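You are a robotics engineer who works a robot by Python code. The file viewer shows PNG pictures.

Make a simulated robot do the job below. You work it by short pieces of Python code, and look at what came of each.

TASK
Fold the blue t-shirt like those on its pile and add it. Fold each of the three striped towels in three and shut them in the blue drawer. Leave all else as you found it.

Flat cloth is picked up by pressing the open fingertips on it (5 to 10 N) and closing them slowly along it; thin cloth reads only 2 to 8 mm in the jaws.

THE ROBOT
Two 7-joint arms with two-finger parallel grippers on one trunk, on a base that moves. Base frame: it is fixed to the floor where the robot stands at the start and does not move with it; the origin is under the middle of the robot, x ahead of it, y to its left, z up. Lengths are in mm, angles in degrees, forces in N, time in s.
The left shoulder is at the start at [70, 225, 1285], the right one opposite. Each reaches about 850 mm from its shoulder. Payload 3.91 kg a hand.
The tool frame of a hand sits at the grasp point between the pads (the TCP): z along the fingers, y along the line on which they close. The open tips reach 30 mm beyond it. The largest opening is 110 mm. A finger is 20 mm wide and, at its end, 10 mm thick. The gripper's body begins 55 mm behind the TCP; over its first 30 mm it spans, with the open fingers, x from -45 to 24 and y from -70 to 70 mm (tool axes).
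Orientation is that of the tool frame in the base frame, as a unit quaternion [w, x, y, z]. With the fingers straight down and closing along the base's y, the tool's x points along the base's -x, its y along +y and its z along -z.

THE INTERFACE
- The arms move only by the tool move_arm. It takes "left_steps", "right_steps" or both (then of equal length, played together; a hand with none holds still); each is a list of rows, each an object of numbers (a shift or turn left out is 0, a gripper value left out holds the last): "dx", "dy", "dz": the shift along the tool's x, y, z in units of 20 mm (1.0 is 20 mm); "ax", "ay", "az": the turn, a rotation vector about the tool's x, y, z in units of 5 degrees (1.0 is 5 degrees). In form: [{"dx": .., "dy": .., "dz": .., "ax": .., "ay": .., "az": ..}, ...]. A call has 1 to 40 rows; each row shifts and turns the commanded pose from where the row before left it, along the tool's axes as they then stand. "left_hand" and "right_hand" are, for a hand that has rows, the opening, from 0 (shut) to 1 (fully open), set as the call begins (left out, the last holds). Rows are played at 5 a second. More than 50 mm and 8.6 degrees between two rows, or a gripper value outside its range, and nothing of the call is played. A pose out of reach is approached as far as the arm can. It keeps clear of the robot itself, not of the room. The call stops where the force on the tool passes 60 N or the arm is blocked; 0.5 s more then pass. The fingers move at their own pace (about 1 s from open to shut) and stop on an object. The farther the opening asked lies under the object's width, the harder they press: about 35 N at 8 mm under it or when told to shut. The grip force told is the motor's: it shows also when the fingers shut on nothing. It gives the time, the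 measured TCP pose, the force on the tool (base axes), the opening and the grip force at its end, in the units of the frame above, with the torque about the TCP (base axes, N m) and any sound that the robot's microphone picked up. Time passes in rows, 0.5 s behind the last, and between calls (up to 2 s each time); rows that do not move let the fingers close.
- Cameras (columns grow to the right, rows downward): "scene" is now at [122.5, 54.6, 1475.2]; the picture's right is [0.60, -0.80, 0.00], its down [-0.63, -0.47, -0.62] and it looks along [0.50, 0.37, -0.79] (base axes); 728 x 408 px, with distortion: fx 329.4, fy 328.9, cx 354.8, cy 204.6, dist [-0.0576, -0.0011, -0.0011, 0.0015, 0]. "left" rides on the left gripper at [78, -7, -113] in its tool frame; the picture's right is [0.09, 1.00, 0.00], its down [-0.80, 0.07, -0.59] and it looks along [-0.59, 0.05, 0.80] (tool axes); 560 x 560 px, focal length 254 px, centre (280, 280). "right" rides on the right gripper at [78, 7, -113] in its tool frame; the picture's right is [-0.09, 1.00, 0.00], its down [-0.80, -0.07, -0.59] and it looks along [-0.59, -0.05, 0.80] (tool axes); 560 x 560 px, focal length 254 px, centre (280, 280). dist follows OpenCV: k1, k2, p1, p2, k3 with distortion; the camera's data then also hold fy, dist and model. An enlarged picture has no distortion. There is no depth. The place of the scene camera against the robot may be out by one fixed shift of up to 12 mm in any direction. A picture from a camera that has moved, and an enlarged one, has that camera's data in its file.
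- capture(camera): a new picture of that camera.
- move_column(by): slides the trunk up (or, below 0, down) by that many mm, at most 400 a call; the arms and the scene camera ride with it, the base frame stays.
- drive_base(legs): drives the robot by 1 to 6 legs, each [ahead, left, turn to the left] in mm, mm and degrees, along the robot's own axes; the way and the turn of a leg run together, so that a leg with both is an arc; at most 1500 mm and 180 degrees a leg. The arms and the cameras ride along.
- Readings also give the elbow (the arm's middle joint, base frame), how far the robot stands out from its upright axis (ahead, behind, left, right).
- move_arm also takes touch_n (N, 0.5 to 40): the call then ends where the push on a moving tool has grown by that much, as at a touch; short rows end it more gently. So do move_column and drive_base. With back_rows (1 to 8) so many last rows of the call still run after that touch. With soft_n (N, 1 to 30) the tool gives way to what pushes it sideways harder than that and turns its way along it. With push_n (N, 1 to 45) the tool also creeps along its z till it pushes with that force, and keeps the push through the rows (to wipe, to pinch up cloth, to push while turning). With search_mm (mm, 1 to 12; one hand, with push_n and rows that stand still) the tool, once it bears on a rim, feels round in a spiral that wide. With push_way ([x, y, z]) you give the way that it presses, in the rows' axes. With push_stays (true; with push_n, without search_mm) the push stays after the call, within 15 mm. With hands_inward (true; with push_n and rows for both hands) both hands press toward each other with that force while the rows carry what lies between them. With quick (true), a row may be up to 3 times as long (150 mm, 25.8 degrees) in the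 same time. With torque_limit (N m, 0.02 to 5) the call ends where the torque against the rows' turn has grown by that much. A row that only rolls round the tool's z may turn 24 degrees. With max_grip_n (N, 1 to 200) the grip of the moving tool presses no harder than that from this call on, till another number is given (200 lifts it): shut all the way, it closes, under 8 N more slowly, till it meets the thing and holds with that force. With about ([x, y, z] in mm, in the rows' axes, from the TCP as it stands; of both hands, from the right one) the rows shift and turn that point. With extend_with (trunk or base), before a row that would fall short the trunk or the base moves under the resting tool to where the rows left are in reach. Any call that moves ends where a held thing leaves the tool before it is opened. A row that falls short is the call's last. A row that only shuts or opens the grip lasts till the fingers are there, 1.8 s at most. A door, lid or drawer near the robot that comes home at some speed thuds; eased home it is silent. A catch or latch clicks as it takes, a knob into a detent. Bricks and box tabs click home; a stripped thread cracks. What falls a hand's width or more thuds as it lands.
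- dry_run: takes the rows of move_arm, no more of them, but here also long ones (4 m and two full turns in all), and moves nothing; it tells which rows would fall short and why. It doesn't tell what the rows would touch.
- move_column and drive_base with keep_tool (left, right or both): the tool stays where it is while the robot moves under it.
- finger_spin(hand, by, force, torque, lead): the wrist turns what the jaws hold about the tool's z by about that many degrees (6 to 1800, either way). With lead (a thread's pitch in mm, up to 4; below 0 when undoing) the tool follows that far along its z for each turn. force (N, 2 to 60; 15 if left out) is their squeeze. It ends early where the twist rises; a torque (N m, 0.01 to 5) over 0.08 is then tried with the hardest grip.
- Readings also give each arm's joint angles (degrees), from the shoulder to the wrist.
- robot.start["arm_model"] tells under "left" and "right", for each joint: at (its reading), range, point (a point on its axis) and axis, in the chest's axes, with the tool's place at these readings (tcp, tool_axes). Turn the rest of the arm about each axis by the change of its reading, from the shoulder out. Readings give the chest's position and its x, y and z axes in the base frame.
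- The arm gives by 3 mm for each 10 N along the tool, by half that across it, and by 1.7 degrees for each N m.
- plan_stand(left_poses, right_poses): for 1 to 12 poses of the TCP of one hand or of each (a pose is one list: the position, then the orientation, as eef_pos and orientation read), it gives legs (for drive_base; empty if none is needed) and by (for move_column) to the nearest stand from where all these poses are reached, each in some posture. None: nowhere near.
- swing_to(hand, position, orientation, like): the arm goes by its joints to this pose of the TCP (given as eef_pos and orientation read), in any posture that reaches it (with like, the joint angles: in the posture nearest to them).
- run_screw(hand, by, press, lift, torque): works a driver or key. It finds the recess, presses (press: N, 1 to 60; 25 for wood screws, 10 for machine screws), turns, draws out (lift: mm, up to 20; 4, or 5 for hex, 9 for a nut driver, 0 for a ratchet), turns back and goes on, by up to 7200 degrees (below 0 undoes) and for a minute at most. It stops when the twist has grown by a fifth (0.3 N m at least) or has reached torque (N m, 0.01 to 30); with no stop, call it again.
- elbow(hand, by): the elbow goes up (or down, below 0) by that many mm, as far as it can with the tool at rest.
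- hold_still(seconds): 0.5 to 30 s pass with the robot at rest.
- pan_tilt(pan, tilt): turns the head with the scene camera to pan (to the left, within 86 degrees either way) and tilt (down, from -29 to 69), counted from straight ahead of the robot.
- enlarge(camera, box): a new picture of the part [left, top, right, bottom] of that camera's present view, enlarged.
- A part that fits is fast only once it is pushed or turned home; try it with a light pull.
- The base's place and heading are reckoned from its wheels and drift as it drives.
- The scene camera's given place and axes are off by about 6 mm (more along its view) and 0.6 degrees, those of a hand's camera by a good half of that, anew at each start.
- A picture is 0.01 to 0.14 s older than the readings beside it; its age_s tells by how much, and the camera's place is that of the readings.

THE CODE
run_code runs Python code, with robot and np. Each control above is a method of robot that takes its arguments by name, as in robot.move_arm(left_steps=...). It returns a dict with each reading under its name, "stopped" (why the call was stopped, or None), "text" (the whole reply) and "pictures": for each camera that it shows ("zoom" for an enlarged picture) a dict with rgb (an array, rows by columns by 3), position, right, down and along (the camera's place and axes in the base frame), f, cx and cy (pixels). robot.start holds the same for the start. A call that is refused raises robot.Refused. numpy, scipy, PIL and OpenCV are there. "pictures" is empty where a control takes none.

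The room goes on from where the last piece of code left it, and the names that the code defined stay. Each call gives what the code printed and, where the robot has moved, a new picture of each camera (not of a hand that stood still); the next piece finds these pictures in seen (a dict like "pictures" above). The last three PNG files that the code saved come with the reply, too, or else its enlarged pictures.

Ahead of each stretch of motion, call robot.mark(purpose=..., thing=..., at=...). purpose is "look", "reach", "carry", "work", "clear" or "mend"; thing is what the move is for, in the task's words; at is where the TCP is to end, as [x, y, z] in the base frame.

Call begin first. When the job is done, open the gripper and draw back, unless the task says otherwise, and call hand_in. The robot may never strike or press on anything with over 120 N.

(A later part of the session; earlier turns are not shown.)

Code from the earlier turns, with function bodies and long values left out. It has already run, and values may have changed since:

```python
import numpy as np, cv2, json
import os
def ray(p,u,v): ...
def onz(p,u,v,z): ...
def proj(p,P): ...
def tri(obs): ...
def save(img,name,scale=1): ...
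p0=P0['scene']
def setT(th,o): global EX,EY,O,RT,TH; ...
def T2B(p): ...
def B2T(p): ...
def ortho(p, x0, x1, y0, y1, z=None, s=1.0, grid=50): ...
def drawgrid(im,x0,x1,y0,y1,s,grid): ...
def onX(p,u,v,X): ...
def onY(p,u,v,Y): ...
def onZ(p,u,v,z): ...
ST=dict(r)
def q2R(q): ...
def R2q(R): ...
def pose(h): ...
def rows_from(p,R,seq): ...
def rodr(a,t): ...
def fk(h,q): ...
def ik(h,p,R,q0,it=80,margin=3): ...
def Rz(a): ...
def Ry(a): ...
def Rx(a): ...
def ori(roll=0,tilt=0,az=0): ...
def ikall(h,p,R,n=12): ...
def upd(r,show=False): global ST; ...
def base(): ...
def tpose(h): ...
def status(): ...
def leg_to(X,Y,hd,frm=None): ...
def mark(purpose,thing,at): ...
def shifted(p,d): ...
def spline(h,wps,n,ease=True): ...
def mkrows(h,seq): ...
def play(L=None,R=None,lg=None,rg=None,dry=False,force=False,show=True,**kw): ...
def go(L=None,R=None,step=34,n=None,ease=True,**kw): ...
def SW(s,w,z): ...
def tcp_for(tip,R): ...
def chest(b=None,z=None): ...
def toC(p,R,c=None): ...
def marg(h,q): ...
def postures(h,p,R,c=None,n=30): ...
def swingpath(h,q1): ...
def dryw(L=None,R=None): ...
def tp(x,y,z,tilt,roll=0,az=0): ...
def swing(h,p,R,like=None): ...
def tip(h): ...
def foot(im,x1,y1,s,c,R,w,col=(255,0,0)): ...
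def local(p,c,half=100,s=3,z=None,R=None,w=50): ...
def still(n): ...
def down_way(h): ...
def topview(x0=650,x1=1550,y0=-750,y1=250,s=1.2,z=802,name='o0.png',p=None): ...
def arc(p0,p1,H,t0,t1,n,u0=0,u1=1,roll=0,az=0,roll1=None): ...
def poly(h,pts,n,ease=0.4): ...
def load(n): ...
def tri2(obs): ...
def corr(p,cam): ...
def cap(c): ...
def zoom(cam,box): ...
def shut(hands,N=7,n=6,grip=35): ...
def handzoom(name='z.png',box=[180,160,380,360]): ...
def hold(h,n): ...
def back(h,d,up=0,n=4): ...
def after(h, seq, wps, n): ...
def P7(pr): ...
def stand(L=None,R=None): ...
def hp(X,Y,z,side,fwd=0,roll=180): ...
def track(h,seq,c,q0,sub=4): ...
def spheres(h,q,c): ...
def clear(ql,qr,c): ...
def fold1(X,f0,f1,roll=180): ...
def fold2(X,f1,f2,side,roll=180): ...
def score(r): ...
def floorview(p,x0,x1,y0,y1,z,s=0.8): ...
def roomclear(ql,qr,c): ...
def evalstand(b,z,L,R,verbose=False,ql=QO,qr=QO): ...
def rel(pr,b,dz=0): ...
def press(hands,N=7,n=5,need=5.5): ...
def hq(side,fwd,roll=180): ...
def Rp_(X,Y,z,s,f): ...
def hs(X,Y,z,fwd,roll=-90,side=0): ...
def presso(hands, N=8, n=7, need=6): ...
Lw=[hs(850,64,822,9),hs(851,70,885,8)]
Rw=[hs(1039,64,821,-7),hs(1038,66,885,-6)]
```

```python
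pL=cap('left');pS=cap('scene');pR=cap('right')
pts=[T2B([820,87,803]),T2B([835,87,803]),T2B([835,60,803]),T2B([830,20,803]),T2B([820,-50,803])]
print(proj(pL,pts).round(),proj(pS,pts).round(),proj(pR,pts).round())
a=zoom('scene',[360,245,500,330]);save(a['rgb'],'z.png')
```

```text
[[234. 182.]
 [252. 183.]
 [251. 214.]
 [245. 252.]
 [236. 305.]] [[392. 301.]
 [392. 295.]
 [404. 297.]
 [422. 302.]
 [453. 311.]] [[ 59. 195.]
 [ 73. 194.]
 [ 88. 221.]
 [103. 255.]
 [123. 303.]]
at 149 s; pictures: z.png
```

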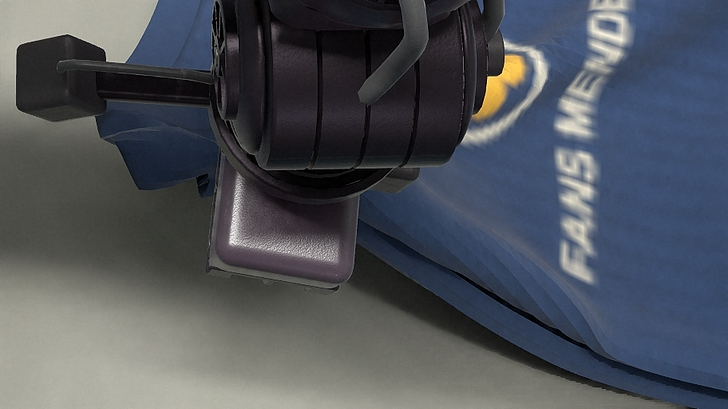

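```python
def pair(c,z,yaw,tilt,half=94,lean=7):
    """yaw: 0 = collar toward +Y ; -90 = collar toward +X.  tilt: fingers lean toward the collar"""
    out=[]
    for sg,ln in((-1,lean),(1,-lean)):
        R=Rz(yaw)@Rx(tilt)@ori(-90,ln);t=np.array([c[0],c[1],z])+Rz(yaw)@np.array([sg*half,0,0]);out.append((tcp_for(t,R),R))
    return out
def pairs(lst): 
    a=[pair(*x) for x in lst];return [x[0] for x in a],[x[1] for x in a]
Lw,Rw=pairs([((950,75),960,-15,5),((960,80),1030,-45,18),((965,85),1085,-80,32)])
print(evalstand(base(),1368,[tpose('left')]+Lw,[tpose('right')]+Rw,True,ST['left_joint angles'],ST['right_joint angles']))
go(Lw,Rw,n=22,dry=True)
L2,R2=pairs([((765,375),1125,-87,40),((900,382),990,-87,25),((1043,390),850,-87,5)])
for b in([380,375,3],[400,375,3],[420,375,3],[440,375,3]):
  for z in(1368,1440):
    print(b,z,evalstand(b,z,L2,R2))
```

```text
[  63.   -3. -101.   85.  -76.  -33.   78.] 0 [  82.   19. -117.   67.  -62.    9. -120.] 0 [ 30. 110. 813. 287. 196.]
[  81.   -3. -104.   97.  -81.  -19.   76.] 0 [  87.   32. -108.   80.  -68.    9. -107.] 0 [ 32.  97. 748. 290. 159.]
[  99.   -1. -108.  108.  -80.  -14.   53.] 0 [ 86.  58. -97. 107. -62.  -2. -79.] 0 [ 32. 122. 633. 340. 168.]
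[ 109.   13. -112.  120.  -67.  -25.   14.] 0 [ 83.  72. -90. 136. -64. -30. -36.] 0 [ 32. 136. 589. 426. 204.]
[0, 0, 3, 8, 30, 97, 589, 287, 159]
DRY: every row is in reach
[380, 375, 3] 1368 [18, 33, 3, 3, 5, 70, 922, 293, 273]
[380, 375, 3] 1440 [43, 38, 3, 3, 31, 54, 896, 317, 276]
[400, 375, 3] 1368 [31, 46, 3, 3, -15, 60, 919, 284, 270]
[400, 375, 3] 1440 [29, 23, 3, 3, 25, 35, 922, 304, 273]
[420, 375, 3] 1368 [43, 59, 3, 3, -37, 46, 908, 284, 269]
[420, 375, 3] 1440 [16, 27, 3, 3, 9, 21, 939, 293, 267]
[440, 375, 3] 1368 [54, 70, 3, 3, -57, 29, 907, 284, 265]
[440, 375, 3] 1440 [23, 37, 3, 3, -7, -8, 917, 284, 268]
at 149 s; pictures: scene
```

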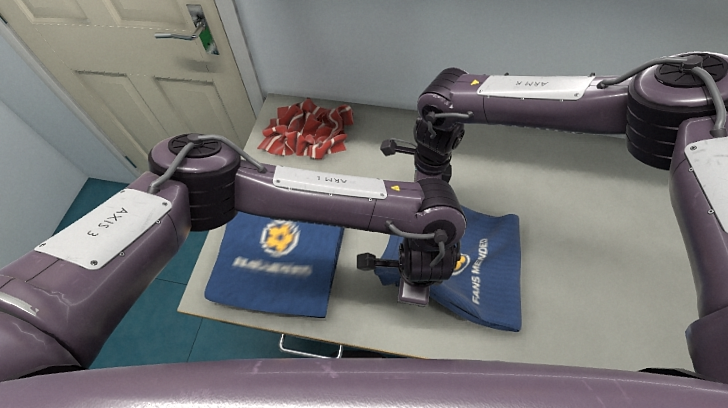

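```python
mark('carry','blue t-shirt',[960,200,1190])
upd(robot.move_column(by=70),True)
Lw,Rw=pairs([((950,80),1030,-15,5),((958,90),1110,-45,16),((968,130),1165,-68,22),((972,175),1175,-80,22)])
print(evalstand(base(),1438,[tpose('left')]+Lw,[tpose('right')]+Rw,True,ST['left_joint angles'],ST['right_joint angles']))
go(Lw,Rw,n=26)
```

```text
t 150.6 base(T) [511.  115.9   9.8] chest z 1438.3 head [0.1, 60.0]
  left [846.7  70.6 980.9] z [0.13, -0.0, -0.99] x [-0.0, 1.0, -0.0] w 6.3 gf 35.3 F [ 0.4 -0.7  2.4] q [63, -4, -102, 85, -76, -33, 79] elb [ 808.  355. 1301.]
  right [1041.5   65.2  981.6] z [-0.1, 0.0, -0.99] x [-0.0, 1.0, 0.01] w 8.4 gf 32.6 F [-1.5  1.  -0.6] q [83, 20, -119, 70, -61, 9, -118] elb [ 912. -131. 1396.]
[  63.   -3. -101.   85.  -76.  -33.   77.] 0 [  82.   19. -117.   67.  -62.    9. -120.] 0 [ 30. 110. 813. 287. 156.]
[  81.   -2. -104.   98.  -81.  -19.   75.] 0 [  87.   32. -108.   80.  -68.    9. -106.] 0 [ 32.  98. 752. 290. 111.]
[  99.    3. -107.  111.  -80.  -12.   52.] 0 [ 89.  55. -98. 107. -65.  -0. -76.] 0 [ 32. 127. 645. 338. 116.]
[ 111.   20. -110.  121.  -71.  -12.   20.] 0 [ 93.  57. -93. 122. -69. -12. -41.] 0 [ 32. 154. 637. 373. 133.]
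[ 111.   35. -111.  122.  -65.  -11.   -7.] 0 [ 96.  46. -95. 123. -75. -16. -16.] 0 [ 32. 172. 685. 390. 150.]
[0, 0, 3, 9, 30, 98, 637, 287, 111]
left joints allow a turn about the tool's z of: [180.0, -180.0]|right joints allow a turn about the tool's z of: [190.0, -160.0]
t 156.7 base(T) [511.  115.9   9.8] chest z 1437.7 head [0.1, 60.0]
  left [ 944.7  269.  1203.3] z [0.39, -0.05, -0.92] x [0.91, 0.16, 0.38] w 6.1 gf 35.1 F [1.4 0.  1.7] q [120, 31, -120, 124, -57, -8, -2] elb [ 747.  530. 1564.]
  right [ 977.8   76.7 1203.7] z [0.34, 0.18, -0.92] x [0.92, 0.16, 0.37] w 7.6 gf 29.7 F [-1.2  0.3 -0.6] q [100, 46, -98, 125, -74, -15, -14] elb [ 867. -256. 1474.]
at 157 s; pictures: scene, right, left
```

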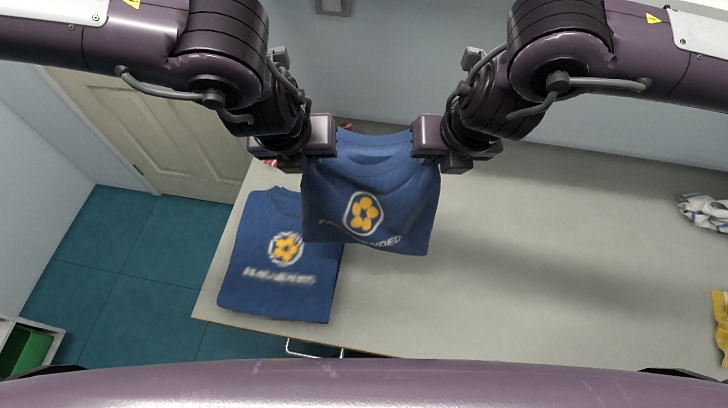

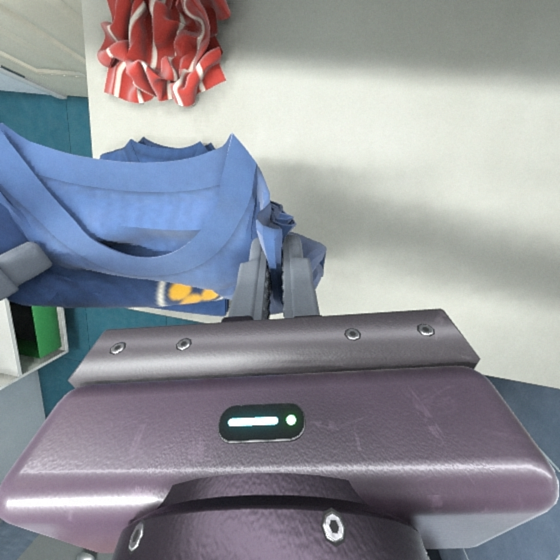

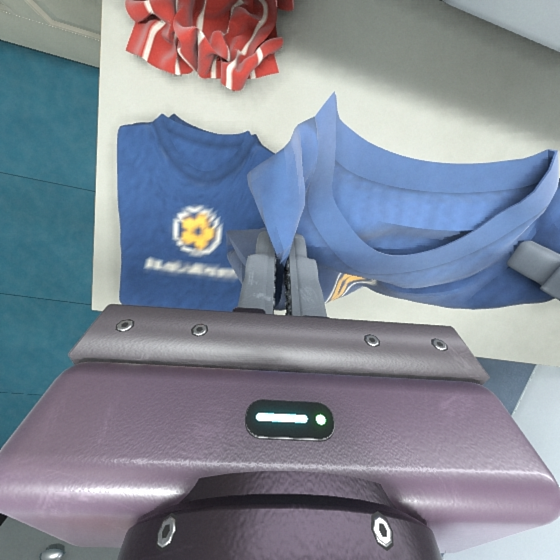

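```python
pS=cap('scene');pL=cap('left');pR=cap('right')
print('unit',onZ(pS,66,333,0),onZ(pS,66,333,300),onZ(pR,68,348,0),onZ(pR,68,348,300))
print(B2T(tri([(pS,66,333),(pR,68,350)])[0]))
save(np.hstack([ortho(pS,680,1200,150,620,z=829,s=1.5),ortho(pL,680,1200,150,620,z=829,s=1.5)]),'z.png')
print('bottom L',B2T(tri([(pS,301,242),(pL,227,231)])[0]),'R',B2T(tri([(pS,427,255),(pR,326,246)])[0]))
```

```text
unit [ 585.5 1564.4    0. ] [ 594.4 1299.8  300. ] [-107.1 1598.8    0. ] [ 144.9 1253.9  300. ]
[595.5 705.  869.1]
bottom L [932.1 321.  859.9] R [953.   26.5 855.9]
at 158 s; pictures: z.png
```

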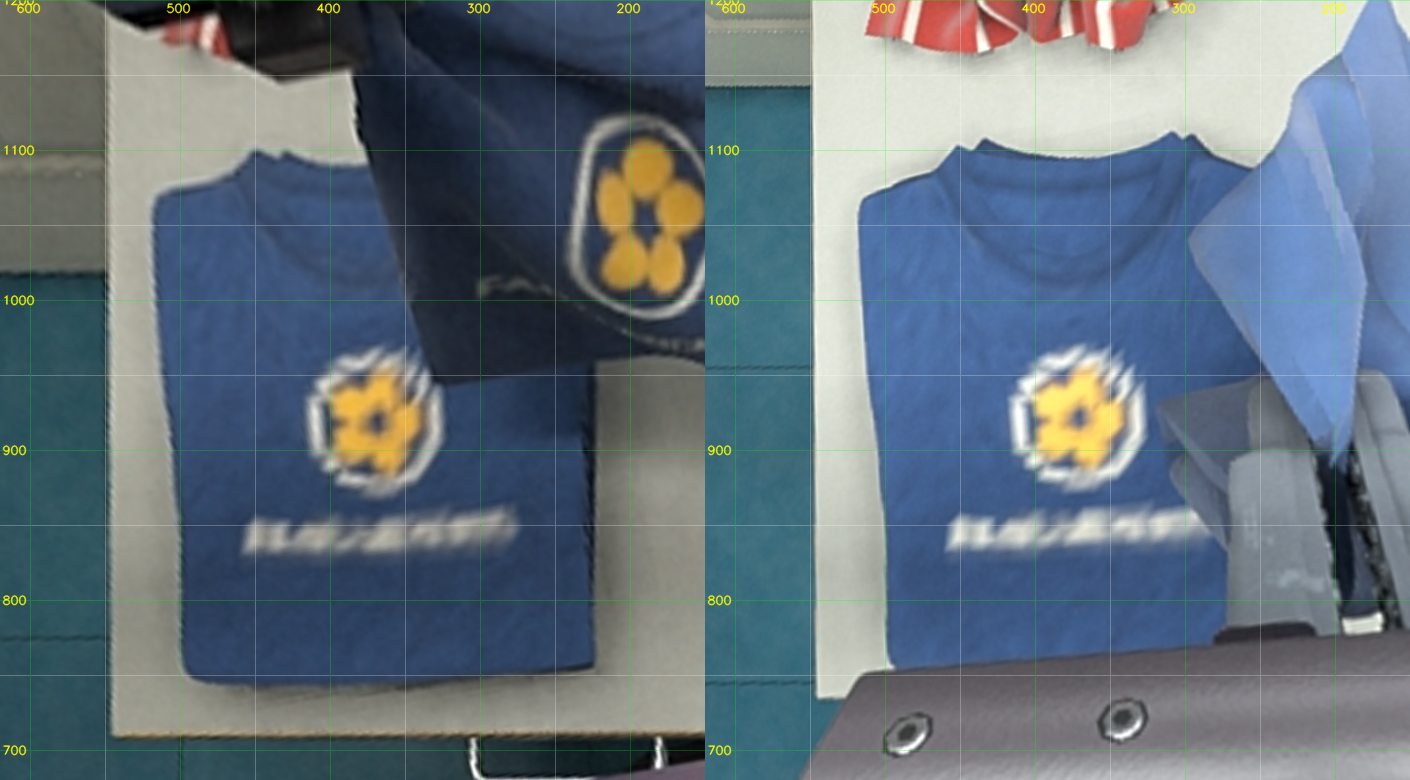

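```python
mark('carry','blue t-shirt',[785,458,1203])
upd(robot.drive_base(legs=[leg_to(324,364,2.4)]),True)
upd(robot.hold_still(seconds=0.6))
pS=cap('scene');pL=cap('left');pR=cap('right')
save(np.hstack([ortho(p,680,1200,150,620,z=829,s=1.1) for p in(pS,pL,pR)]),'z.png')
print(tip('left'),tip('right'))
```

```text
t 160.3 base(T) [322.5 367.7   2. ] chest z 1437.8 head [0.1, 60.0]
  left [ 774.4  457.5 1203.6] z [0.38, -0.11, -0.92] x [0.93, 0.03, 0.38] w 6.1 gf 35.2 F [ 3.1  0.1 -0.3] q [120, 31, -120, 124, -57, -8, -2] elb [ 615.  742. 1564.]
  right [ 781.1  262.9 1204.1] z [0.37, 0.13, -0.92] x [0.93, 0.03, 0.38] w 7.6 gf 30.1 F [-0.6  1.6 -0.2] q [100, 46, -98, 125, -74, -15, -14] elb [ 627.  -53. 1474.]
[ 786.6  452.8 1175.5] [ 792.9  265.4 1175.9]
at 162 s; pictures: scene, right, left, z.png
```

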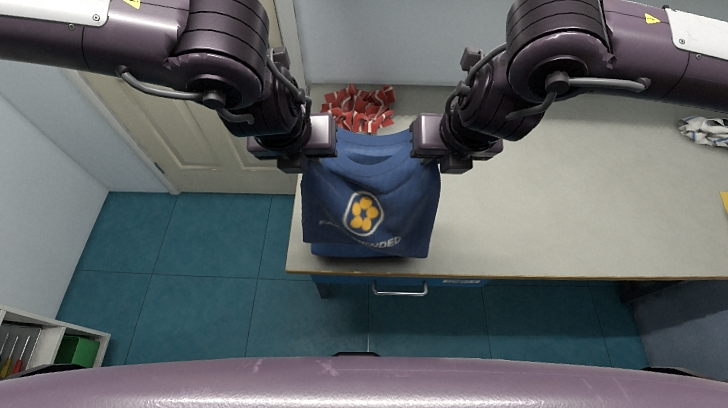

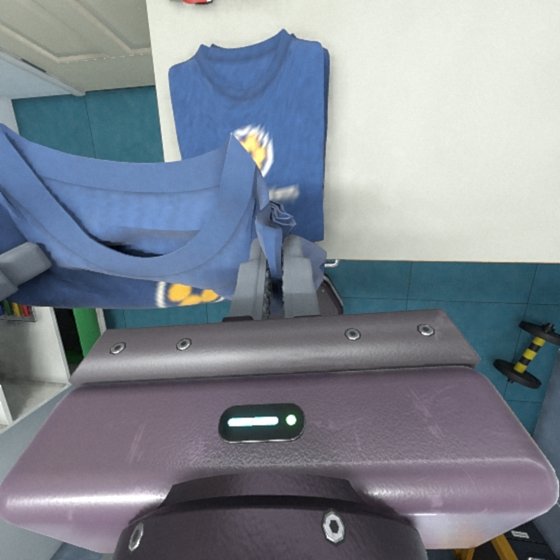

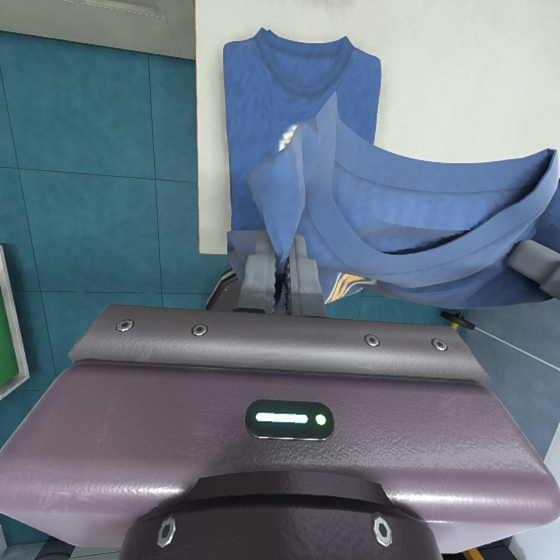

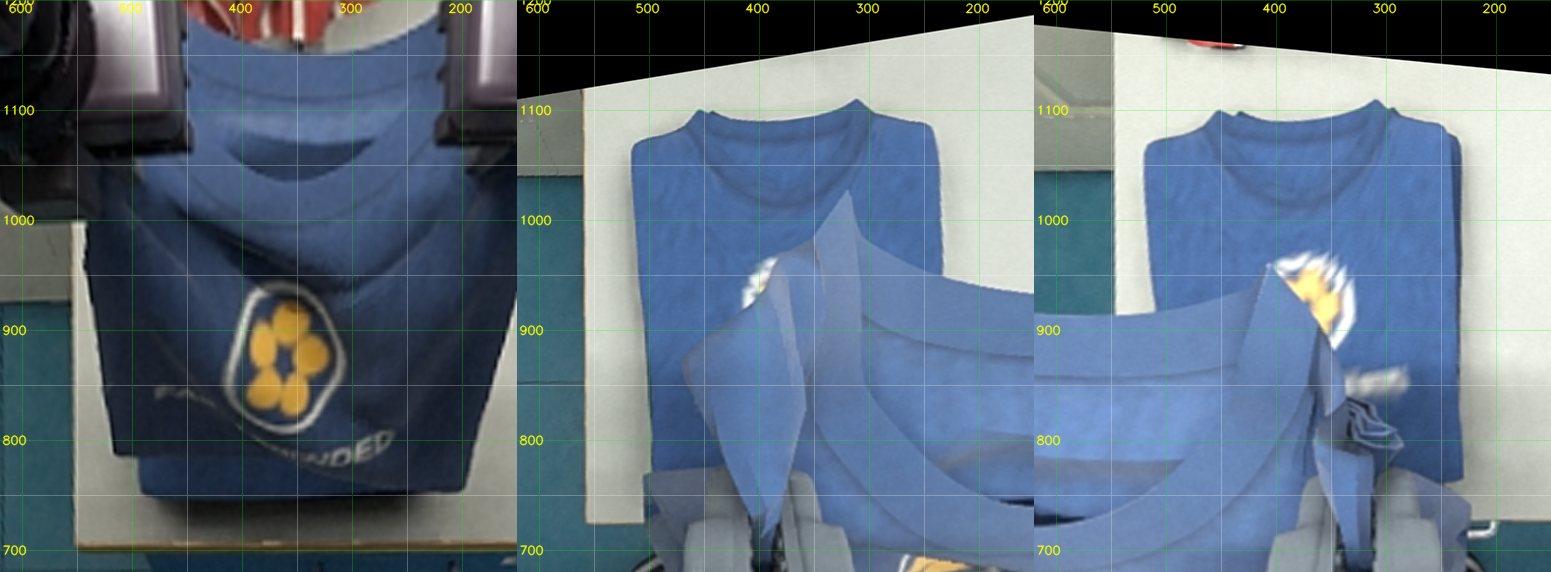

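```python
Lw,Rw=pairs([((792,364),1146,-87.4,22),((822,366),1116,-87.4,21),((935,371),995,-87.4,15)])
mark('carry','blue t-shirt',Lw[-1][0])
go(Lw,Rw,n=16)
pS=cap('scene');pL=cap('left');pR=cap('right')
save(np.hstack([ortho(p,680,1200,150,620,z=838,s=1.1) for p in(pS,pL,pR)]),'z.png')
```

```text
left joints allow a turn about the tool's z of: [150.0, -340.0]|right joints allow a turn about the tool's z of: [350.0, -150.0]
t 165.7 base(T) [322.5 367.7   2. ] chest z 1439.5 head [0.1, 60.0]
  left [ 923.3  467.9 1023.5] z [0.27, -0.11, -0.96] x [0.96, 0.05, 0.26] w 6.1 gf 34.9 F [0.6 0.2 2.2] q [90, 17, -123, 72, -44, -1, -31] elb [ 675.  675. 1426.]
  right [ 931.5  273.9 1024.2] z [0.25, 0.13, -0.96] x [0.96, 0.04, 0.26] w 7.6 gf 30.0 F [-0.5 -0.2 -0.7] q [81, 25, -106, 72, -52, -8, -45] elb [ 680.   43. 1388.]
at 166 s; pictures: scene, right, left, z.png
```

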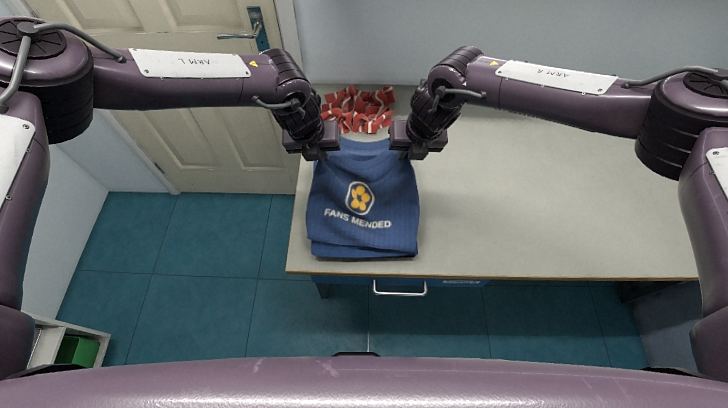

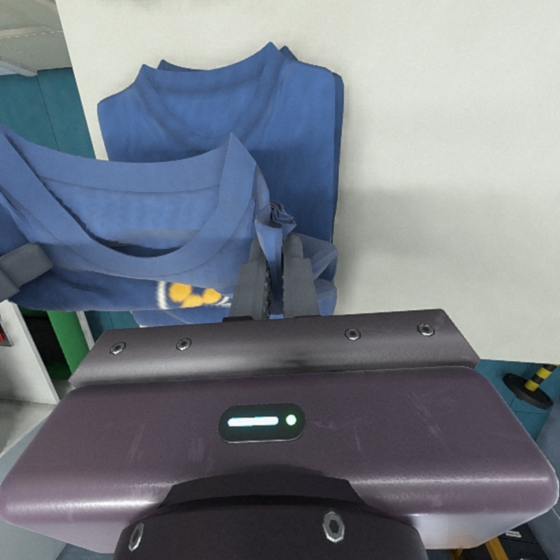

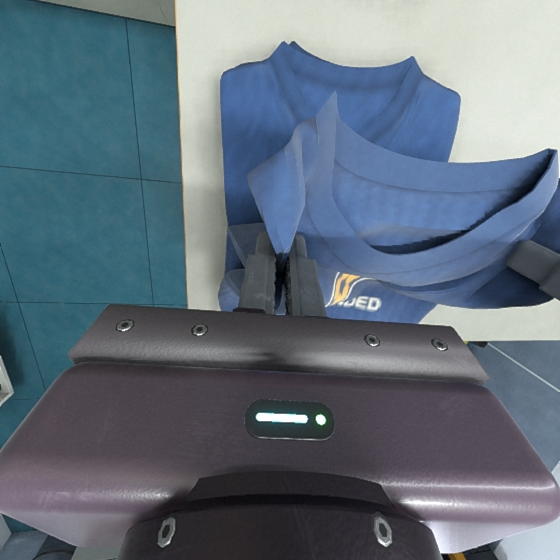

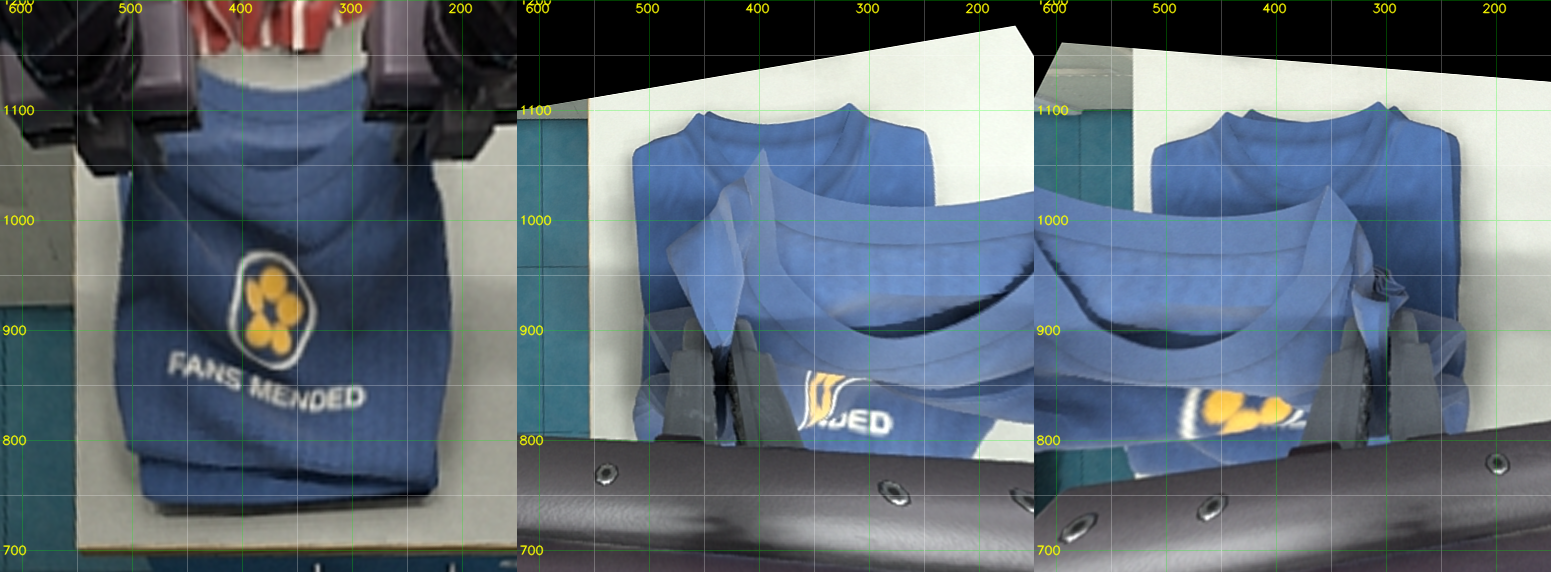

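```python
Lw,Rw=pairs([((830,366),1110,-86,19),((785,365),1158,-82,19),((770,365),1158,-80,19),((772,365),1145,-80,19),((800,366),1112,-80.5,19),((908,371),995,-84,15)])
mark('mend','blue t-shirt',Lw[-1][0])
La=spline('left',Lw[:3],14);Ra=spline('right',Rw[:3],14)
play(La,Ra)
mark('carry','blue t-shirt',Lw[-1][0])
go(Lw[3:],Rw[3:],n=15)
pS=cap('scene');pL=cap('left');pR=cap('right')
save(np.hstack([ortho(p,680,1200,150,620,z=838,s=1.1) for p in(pS,pL,pR)]),'z.png')
```

```text
left joints allow a turn about the tool's z of: [190.0, -160.0]|right joints allow a turn about the tool's z of: [200.0, -150.0]
t 169.4 base(T) [322.5 367.7   2. ] chest z 1438.2 head [0.1, 60.0]
  left [ 743.8  459.7 1188. ] z [0.34, -0.06, -0.94] x [0.93, 0.16, 0.32] w 6.1 gf 35.2 F [ 1.9 -0.5  1.8] q [112, 32, -112, 126, -68, -11, 9] elb [ 628.  746. 1530.]
  right [ 778.2  265.6 1186.2] z [0.29, 0.18, -0.94] x [0.93, 0.16, 0.32] w 7.6 gf 29.5 F [-0.3  0.3 -0.9] q [97, 48, -98, 123, -71, -12, -26] elb [ 624.  -58. 1462.]
left joints allow a turn about the tool's z of: [160.0, -350.0]|right joints allow a turn about the tool's z of: [350.0, -150.0]
t 173.9 base(T) [322.5 367.7   2. ] chest z 1438.6 head [0.1, 60.0]
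  left [ 889.9  466.7 1023.6] z [0.28, -0.09, -0.96] x [0.96, 0.1, 0.27] w 6.1 gf 34.6 F [2.7 0.2 1.6] q [90, 20, -123, 81, -45, -7, -24] elb [ 671.  689. 1430.]
  right [ 910.1  273.1 1024.2] z [0.25, 0.15, -0.96] x [0.96, 0.1, 0.26] w 7.6 gf 30.4 F [-0.2 -0.3  1.5] q [81, 28, -107, 78, -52, -9, -47] elb [ 675.   28. 1391.]
at 174 s; pictures: scene, right, left, z.png
```

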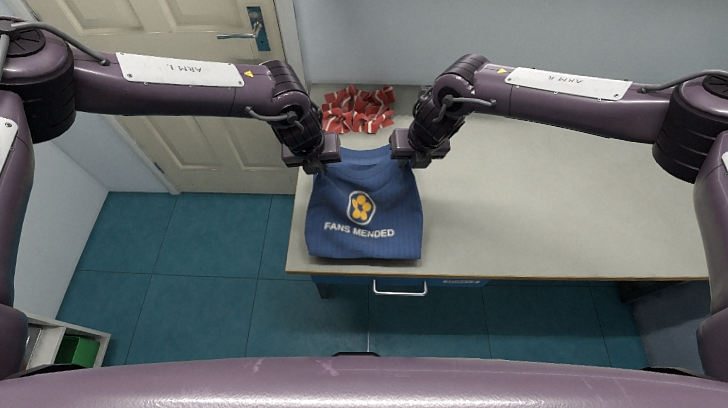

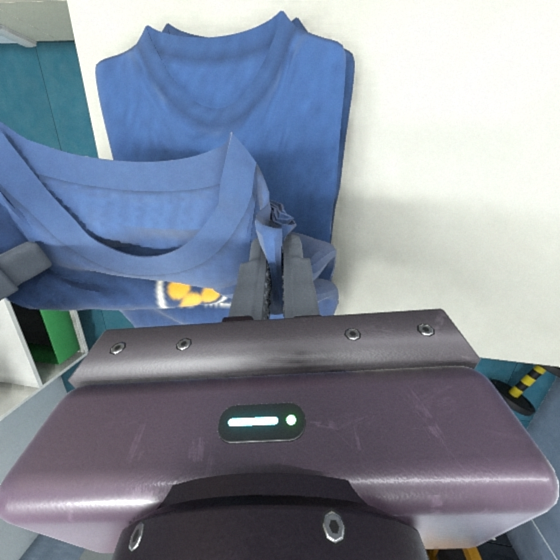

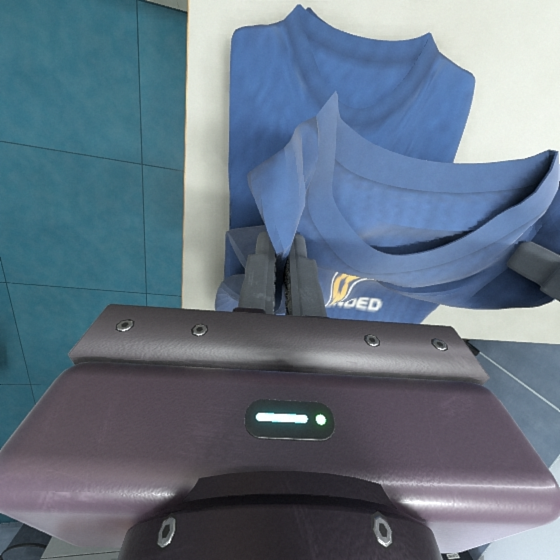

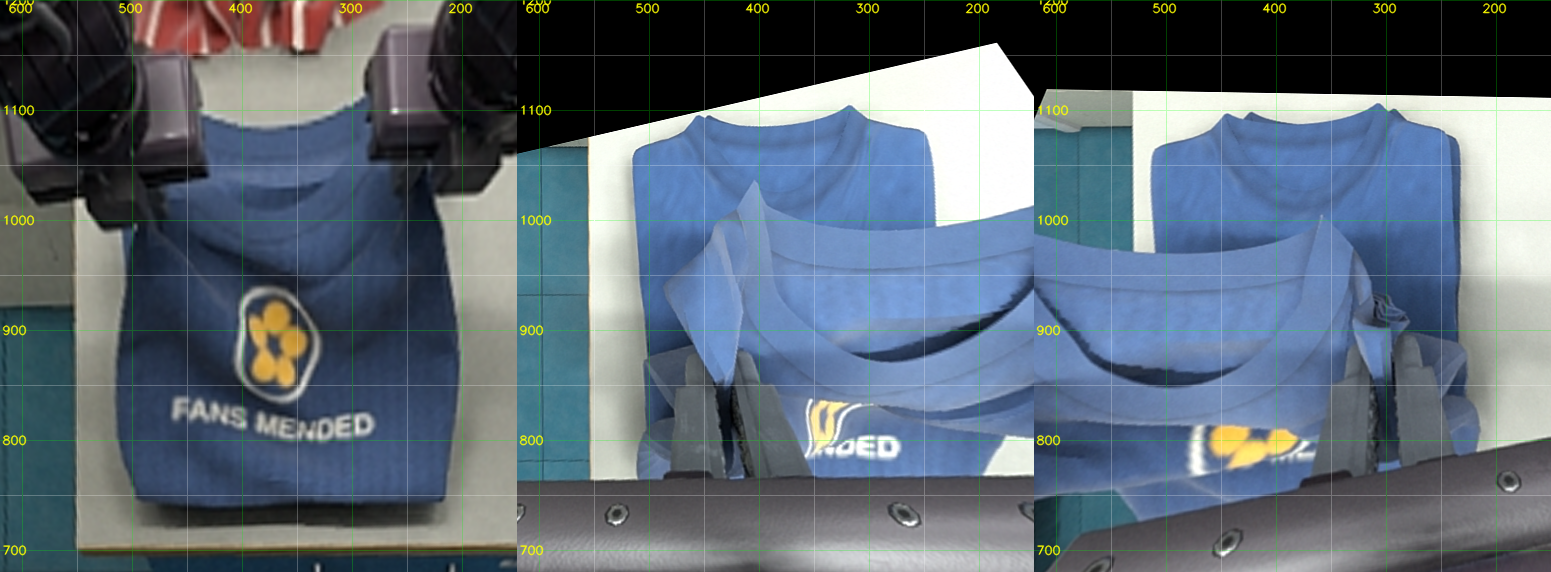

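```python
b=base()
mark('carry','blue t-shirt',pair((1035,375),846,-87.4,4)[0][0])
upd(robot.drive_base(legs=[leg_to(b[0]+150,b[1]+5,b[2])],keep_tool='both'),True)
Lw,Rw=pairs([((975,374),920,-86.5,9),((1032,376),852,-87.4,3)])
go(Lw,Rw,n=11)
pS=cap('scene');pL=cap('left');pR=cap('right')
save(np.hstack([ortho(p,680,1200,150,620,z=842,s=1.1) for p in(pS,pL,pR)]),'z.png')
```

```text
t 177.8 base(T) [472.6 373.9   1.7] chest z 1437.8 head [0.1, 60.0]
  left [ 888.4  466.5 1023.4] z [0.27, -0.09, -0.96] x [0.96, 0.1, 0.26] w 6.1 gf 35.2 F [0.6 1.3 1. ] q [92, 28, -125, 112, -48, -25, -10] elb [ 803.  735. 1435.]
  right [ 908.4  272.7 1024.2] z [0.24, 0.15, -0.96] x [0.96, 0.1, 0.26] w 7.6 gf 29.5 F [ 0.6 -0.  -0.4] q [79, 42, -109, 111, -53, -26, -34] elb [ 787.  -30. 1387.]
left joints allow a turn about the tool's z of: [150.0, -340.0]|right joints allow a turn about the tool's z of: [350.0, -140.0]
t 181.0 base(T) [472.6 373.9   1.7] chest z 1438.7 head [0.1, 60.0]
  left [1026.7  473.2  881.7] z [0.06, -0.12, -0.99] x [1.0, 0.04, 0.06] w 6.1 gf 35.8 F [ 2.4 -0.4  4.4] q [70, 6, -125, 46, -42, 11, -39] elb [ 813.  622. 1327.]
  right [1036.5  278.1  881.7] z [0.05, 0.13, -0.99] x [1.0, 0.04, 0.05] w 7.6 gf 29.6 F [-2.9  1.7  1.5] q [66, 11, -111, 43, -48, 5, -53] elb [ 820.  119. 1309.]
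at 181 s; pictures: scene, right, left, z.png
```

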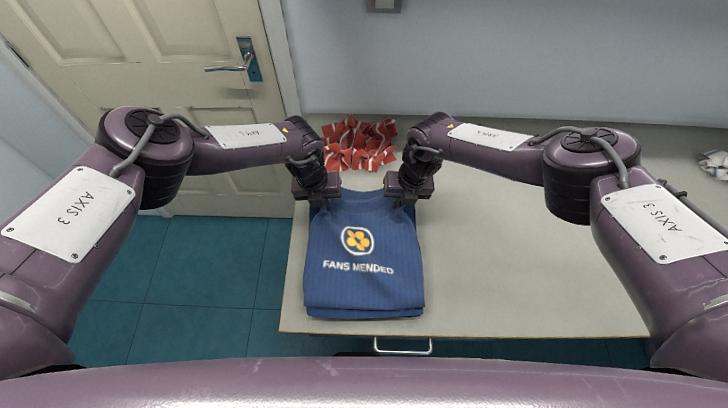

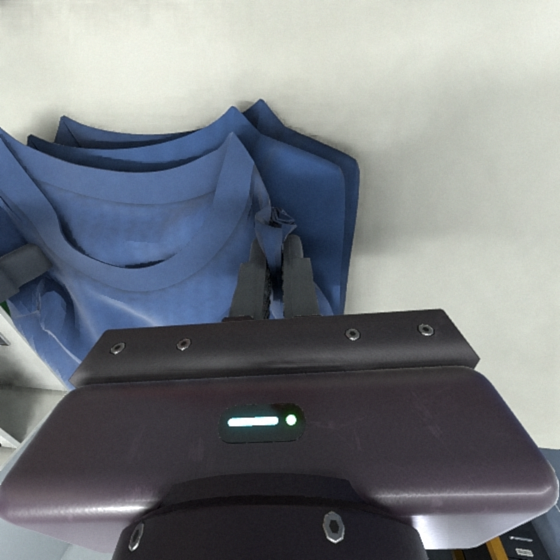

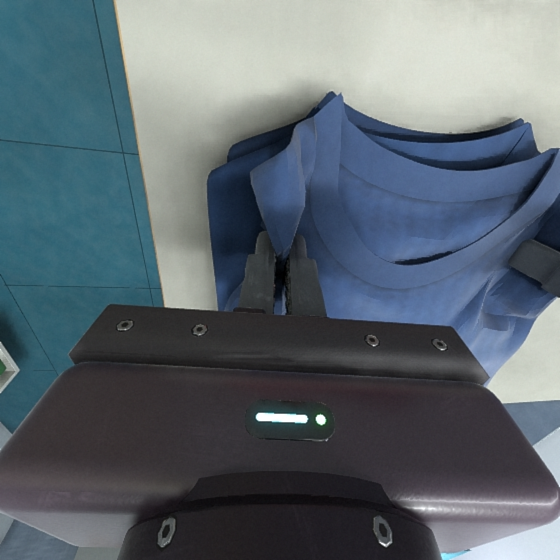

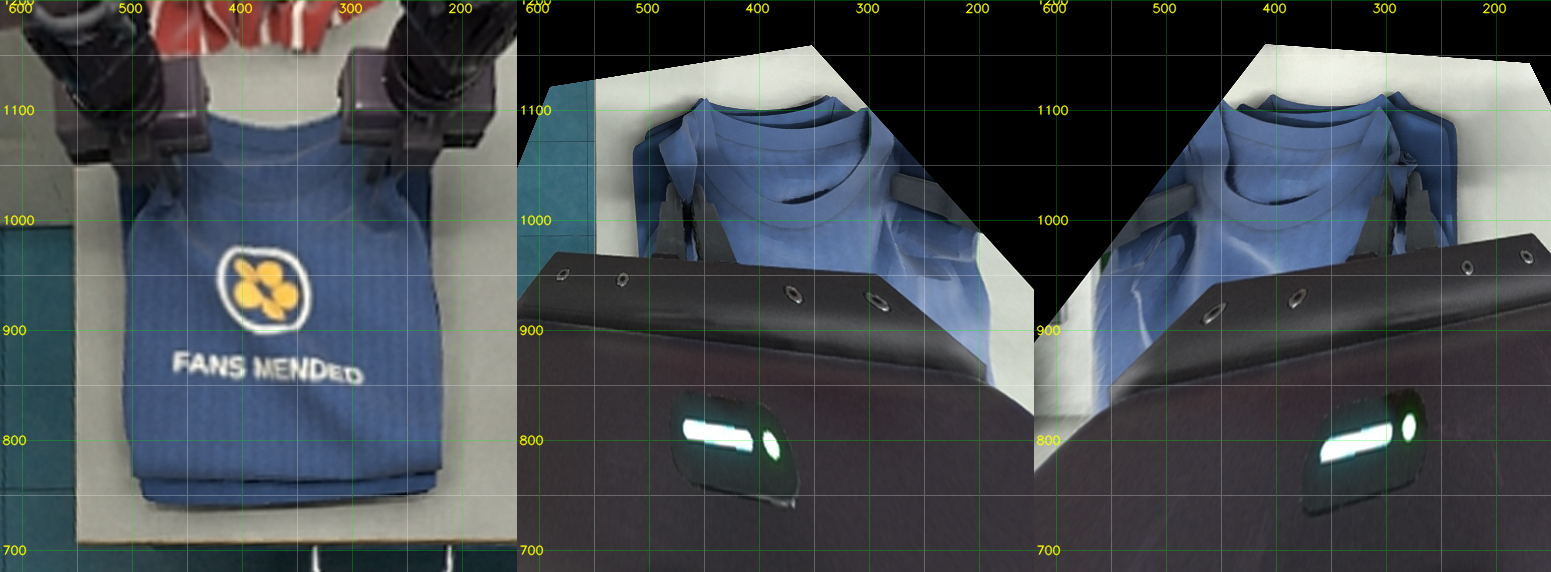

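```python
a=pair((1030,376),843,-87.4,3,half=101,lean=16)
mark('carry','blue t-shirt',a[0][0])
go([a[0]],[a[1]],n=4)
b1=pair((1030,376),850,-87.4,3,half=125,lean=16);b2=pair((1030,376),851,-87.4,3,half=160,lean=14);b3=pair((1010,376),930,-87.4,8,half=185,lean=5)
La=after('left',hold('left',4),[b1[0],b2[0],b3[0]],[3,3,4]);Ra=after('right',hold('right',4),[b1[1],b2[1],b3[1]],[3,3,4])
mark('clear','blue t-shirt',b3[0][0])
play(La,Ra,lg=0.25,rg=0.25)
pS=cap('scene');pL=cap('left');pR=cap('right')
save(np.hstack([ortho(p,680,1200,150,620,z=842,s=1.1) for p in(pS,pL,pR)]),'z.png')
save(zoom('scene',[270,160,460,345])['rgb'],'z1.png')
```

```text
left joints allow a turn about the tool's z of: [150.0, -340.0]|right joints allow a turn about the tool's z of: [350.0, -140.0]
t 182.0 base(T) [472.6 373.9   1.7] chest z 1438.9 head [0.1, 60.0]
  left [1025.2  482.2  875.8] z [0.07, -0.28, -0.96] x [1.0, 0.05, 0.06] w 6.1 gf 34.6 F [ 3.2 -4.4 10.8] q [68, 13, -122, 48, -33, 15, -42] elb [ 806.  656. 1319.]
  right [1034.5  269.7  875.2] z [0.04, 0.29, -0.96] x [1.0, 0.04, 0.06] w 7.6 gf 29.6 F [-0.3  5.   7.6] q [63, 16, -109, 45, -42, 11, -58] elb [ 812.   90. 1302.]
left joints allow a turn about the tool's z of: [140.0, -360.0]|right joints allow a turn about the tool's z of: [360.0, -140.0]
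t 187.5 base(T) [472.6 373.9   1.7] chest z 1438.6 head [0.1, 60.0]
  left [996.4 565.3 956.1] z [0.13, -0.08, -0.99] x [0.99, 0.04, 0.13] w 27.1 gf 0.0 F [0.1 0.1 2. ] q [83, 30, -124, 79, -44, -3, -39] elb [ 795.  743. 1395.]
  right [1012.3  185.5  956.9] z [0.13, 0.08, -0.99] x [0.99, 0.05, 0.13] w 27.6 gf 0.1 F [-1.3  0.6  0.3] q [74, 37, -109, 77, -51, -8, -52] elb [ 795.   -9. 1365.]
at 188 s; pictures: scene, right, left, z.png, z1.png
```

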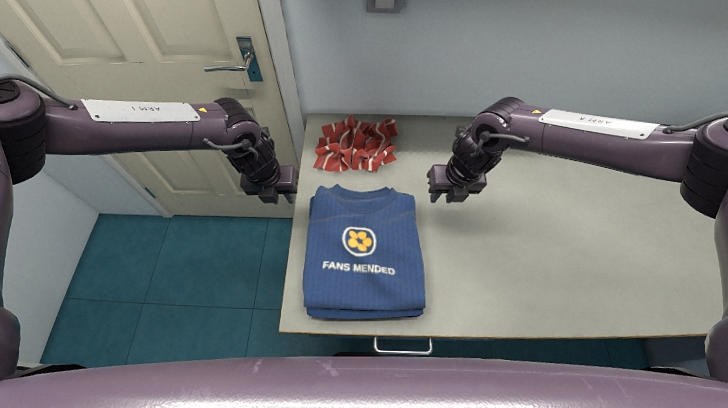

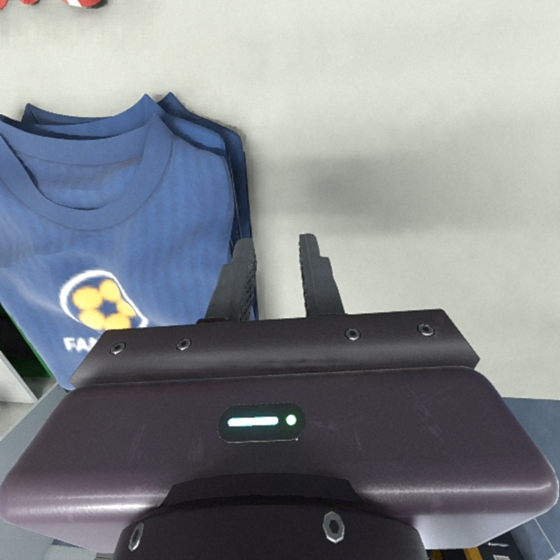

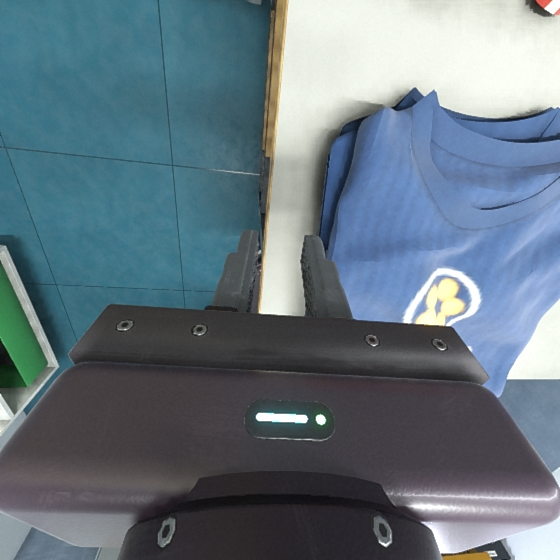

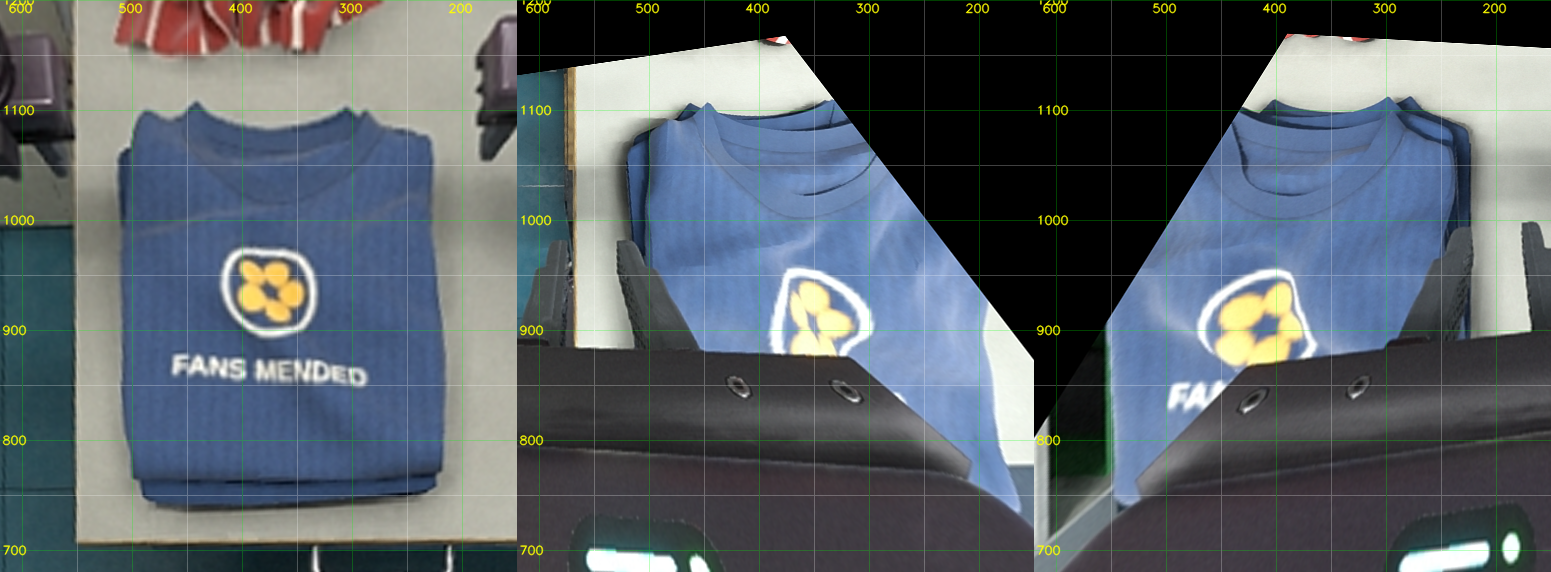

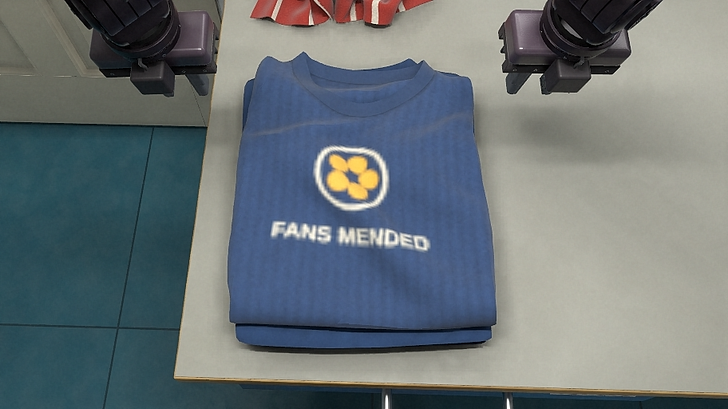

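```python
Zr=zoom('scene',[305,105,410,180]);save(Zr['rgb'],'z1.png',1.7)
a=load('006_scene')
fs=sorted(f for f in os.listdir('pics') if f.endswith('left.png'));print(fs[-14:])
```

```text
['215_left.png', '220_left.png', '224_left.png', '226_left.png', '231_left.png', '233_left.png', '237_left.png', '239_left.png', '245_left.png', '247_left.png', '252_left.png', '254_left.png', '260_left.png', '263_left.png']
at 188 s; pictures: z1.png
```

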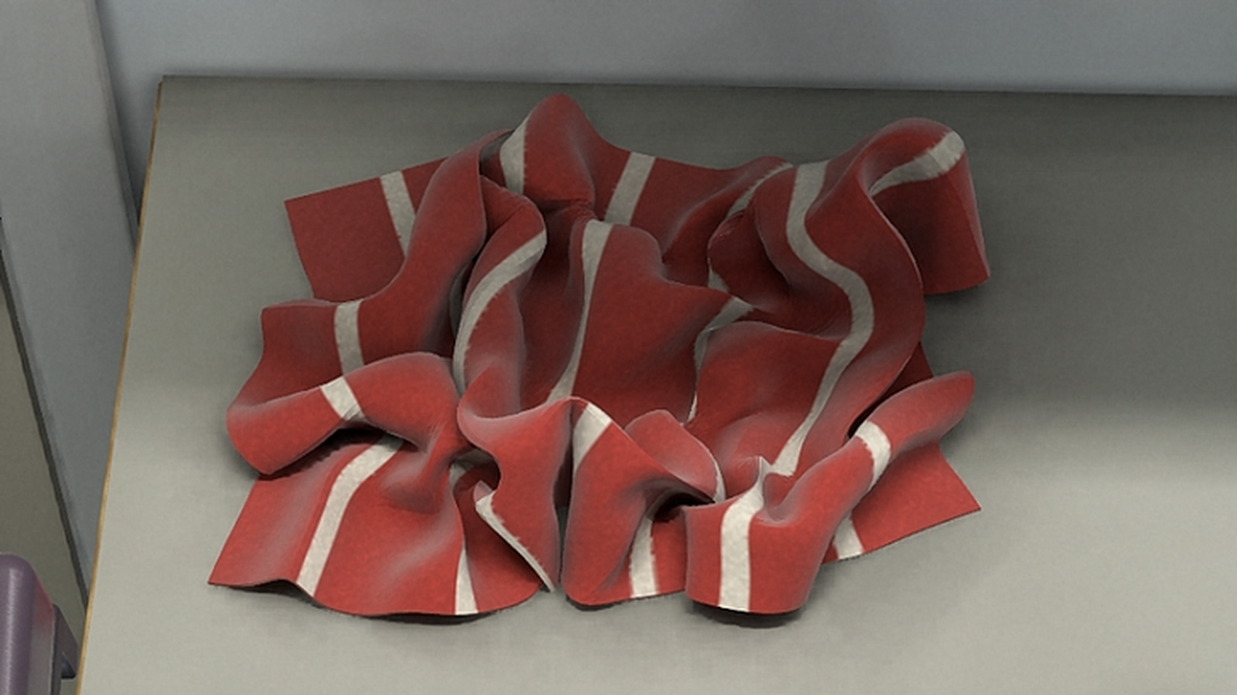

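```python
k=1.7
cr={n:onZ(Zr,u/k,v/k,802) for n,(u,v) in dict(NL=(208,583),s1=(308,595),FL=(284,201),s1f=(390,175),NR=(981,511),s6=(850,558),FR=(990,280),LN=(258,478),LF=(313,298)).items()}
for n,v in cr.items():print(n,v)
print(np.linalg.norm(cr['NL']-cr['s1']),np.linalg.norm(cr['FL']-cr['s1f']),np.linalg.norm(cr['NR']-cr['s6']))
pS=cap('scene')
print('table',onZ(pS,279,331,800),onZ(pS,307,114,800),onZ(pS,640,339,800))
for u,v in((257,166),(264,184),(416,200),(412,219),(308,189),(354,197),(307,196),(352,207)):print(onX(p0,u,v,750))
save(ortho(pS,650,1480,-400,650,s=1.2),'o0.png')
```

```text
NL [1188.   522.4  802. ]
s1 [1184.3  488.8  802. ]
FL [1357.2  511.3  802. ]
s1f [1371.  474.  802.]
NR [1226.3  265.2  802. ]
s6 [1205.3  309.5  802. ]
FR [1328.3  258.9  802. ]
LN [1232.2  509.6  802. ]
LF [1312.2  497.3  802. ]
33.74706585479319 39.689267258873905 48.96824637608332
table [713.6 558.5 800. ] [1415.1  564.8  800. ] [ 709.9 -313.8  800. ]
[750.  509.4 741.4]
[750.  504.8 657.9]
[750.    6.8 745.8]
[750.    5.5 653.3]
[750.  343.8 684.4]
[750.  191.3 696.4]
[750.  351.7 646.9]
[750.  198.  643.8]
at 188 s; pictures: o0.png
```

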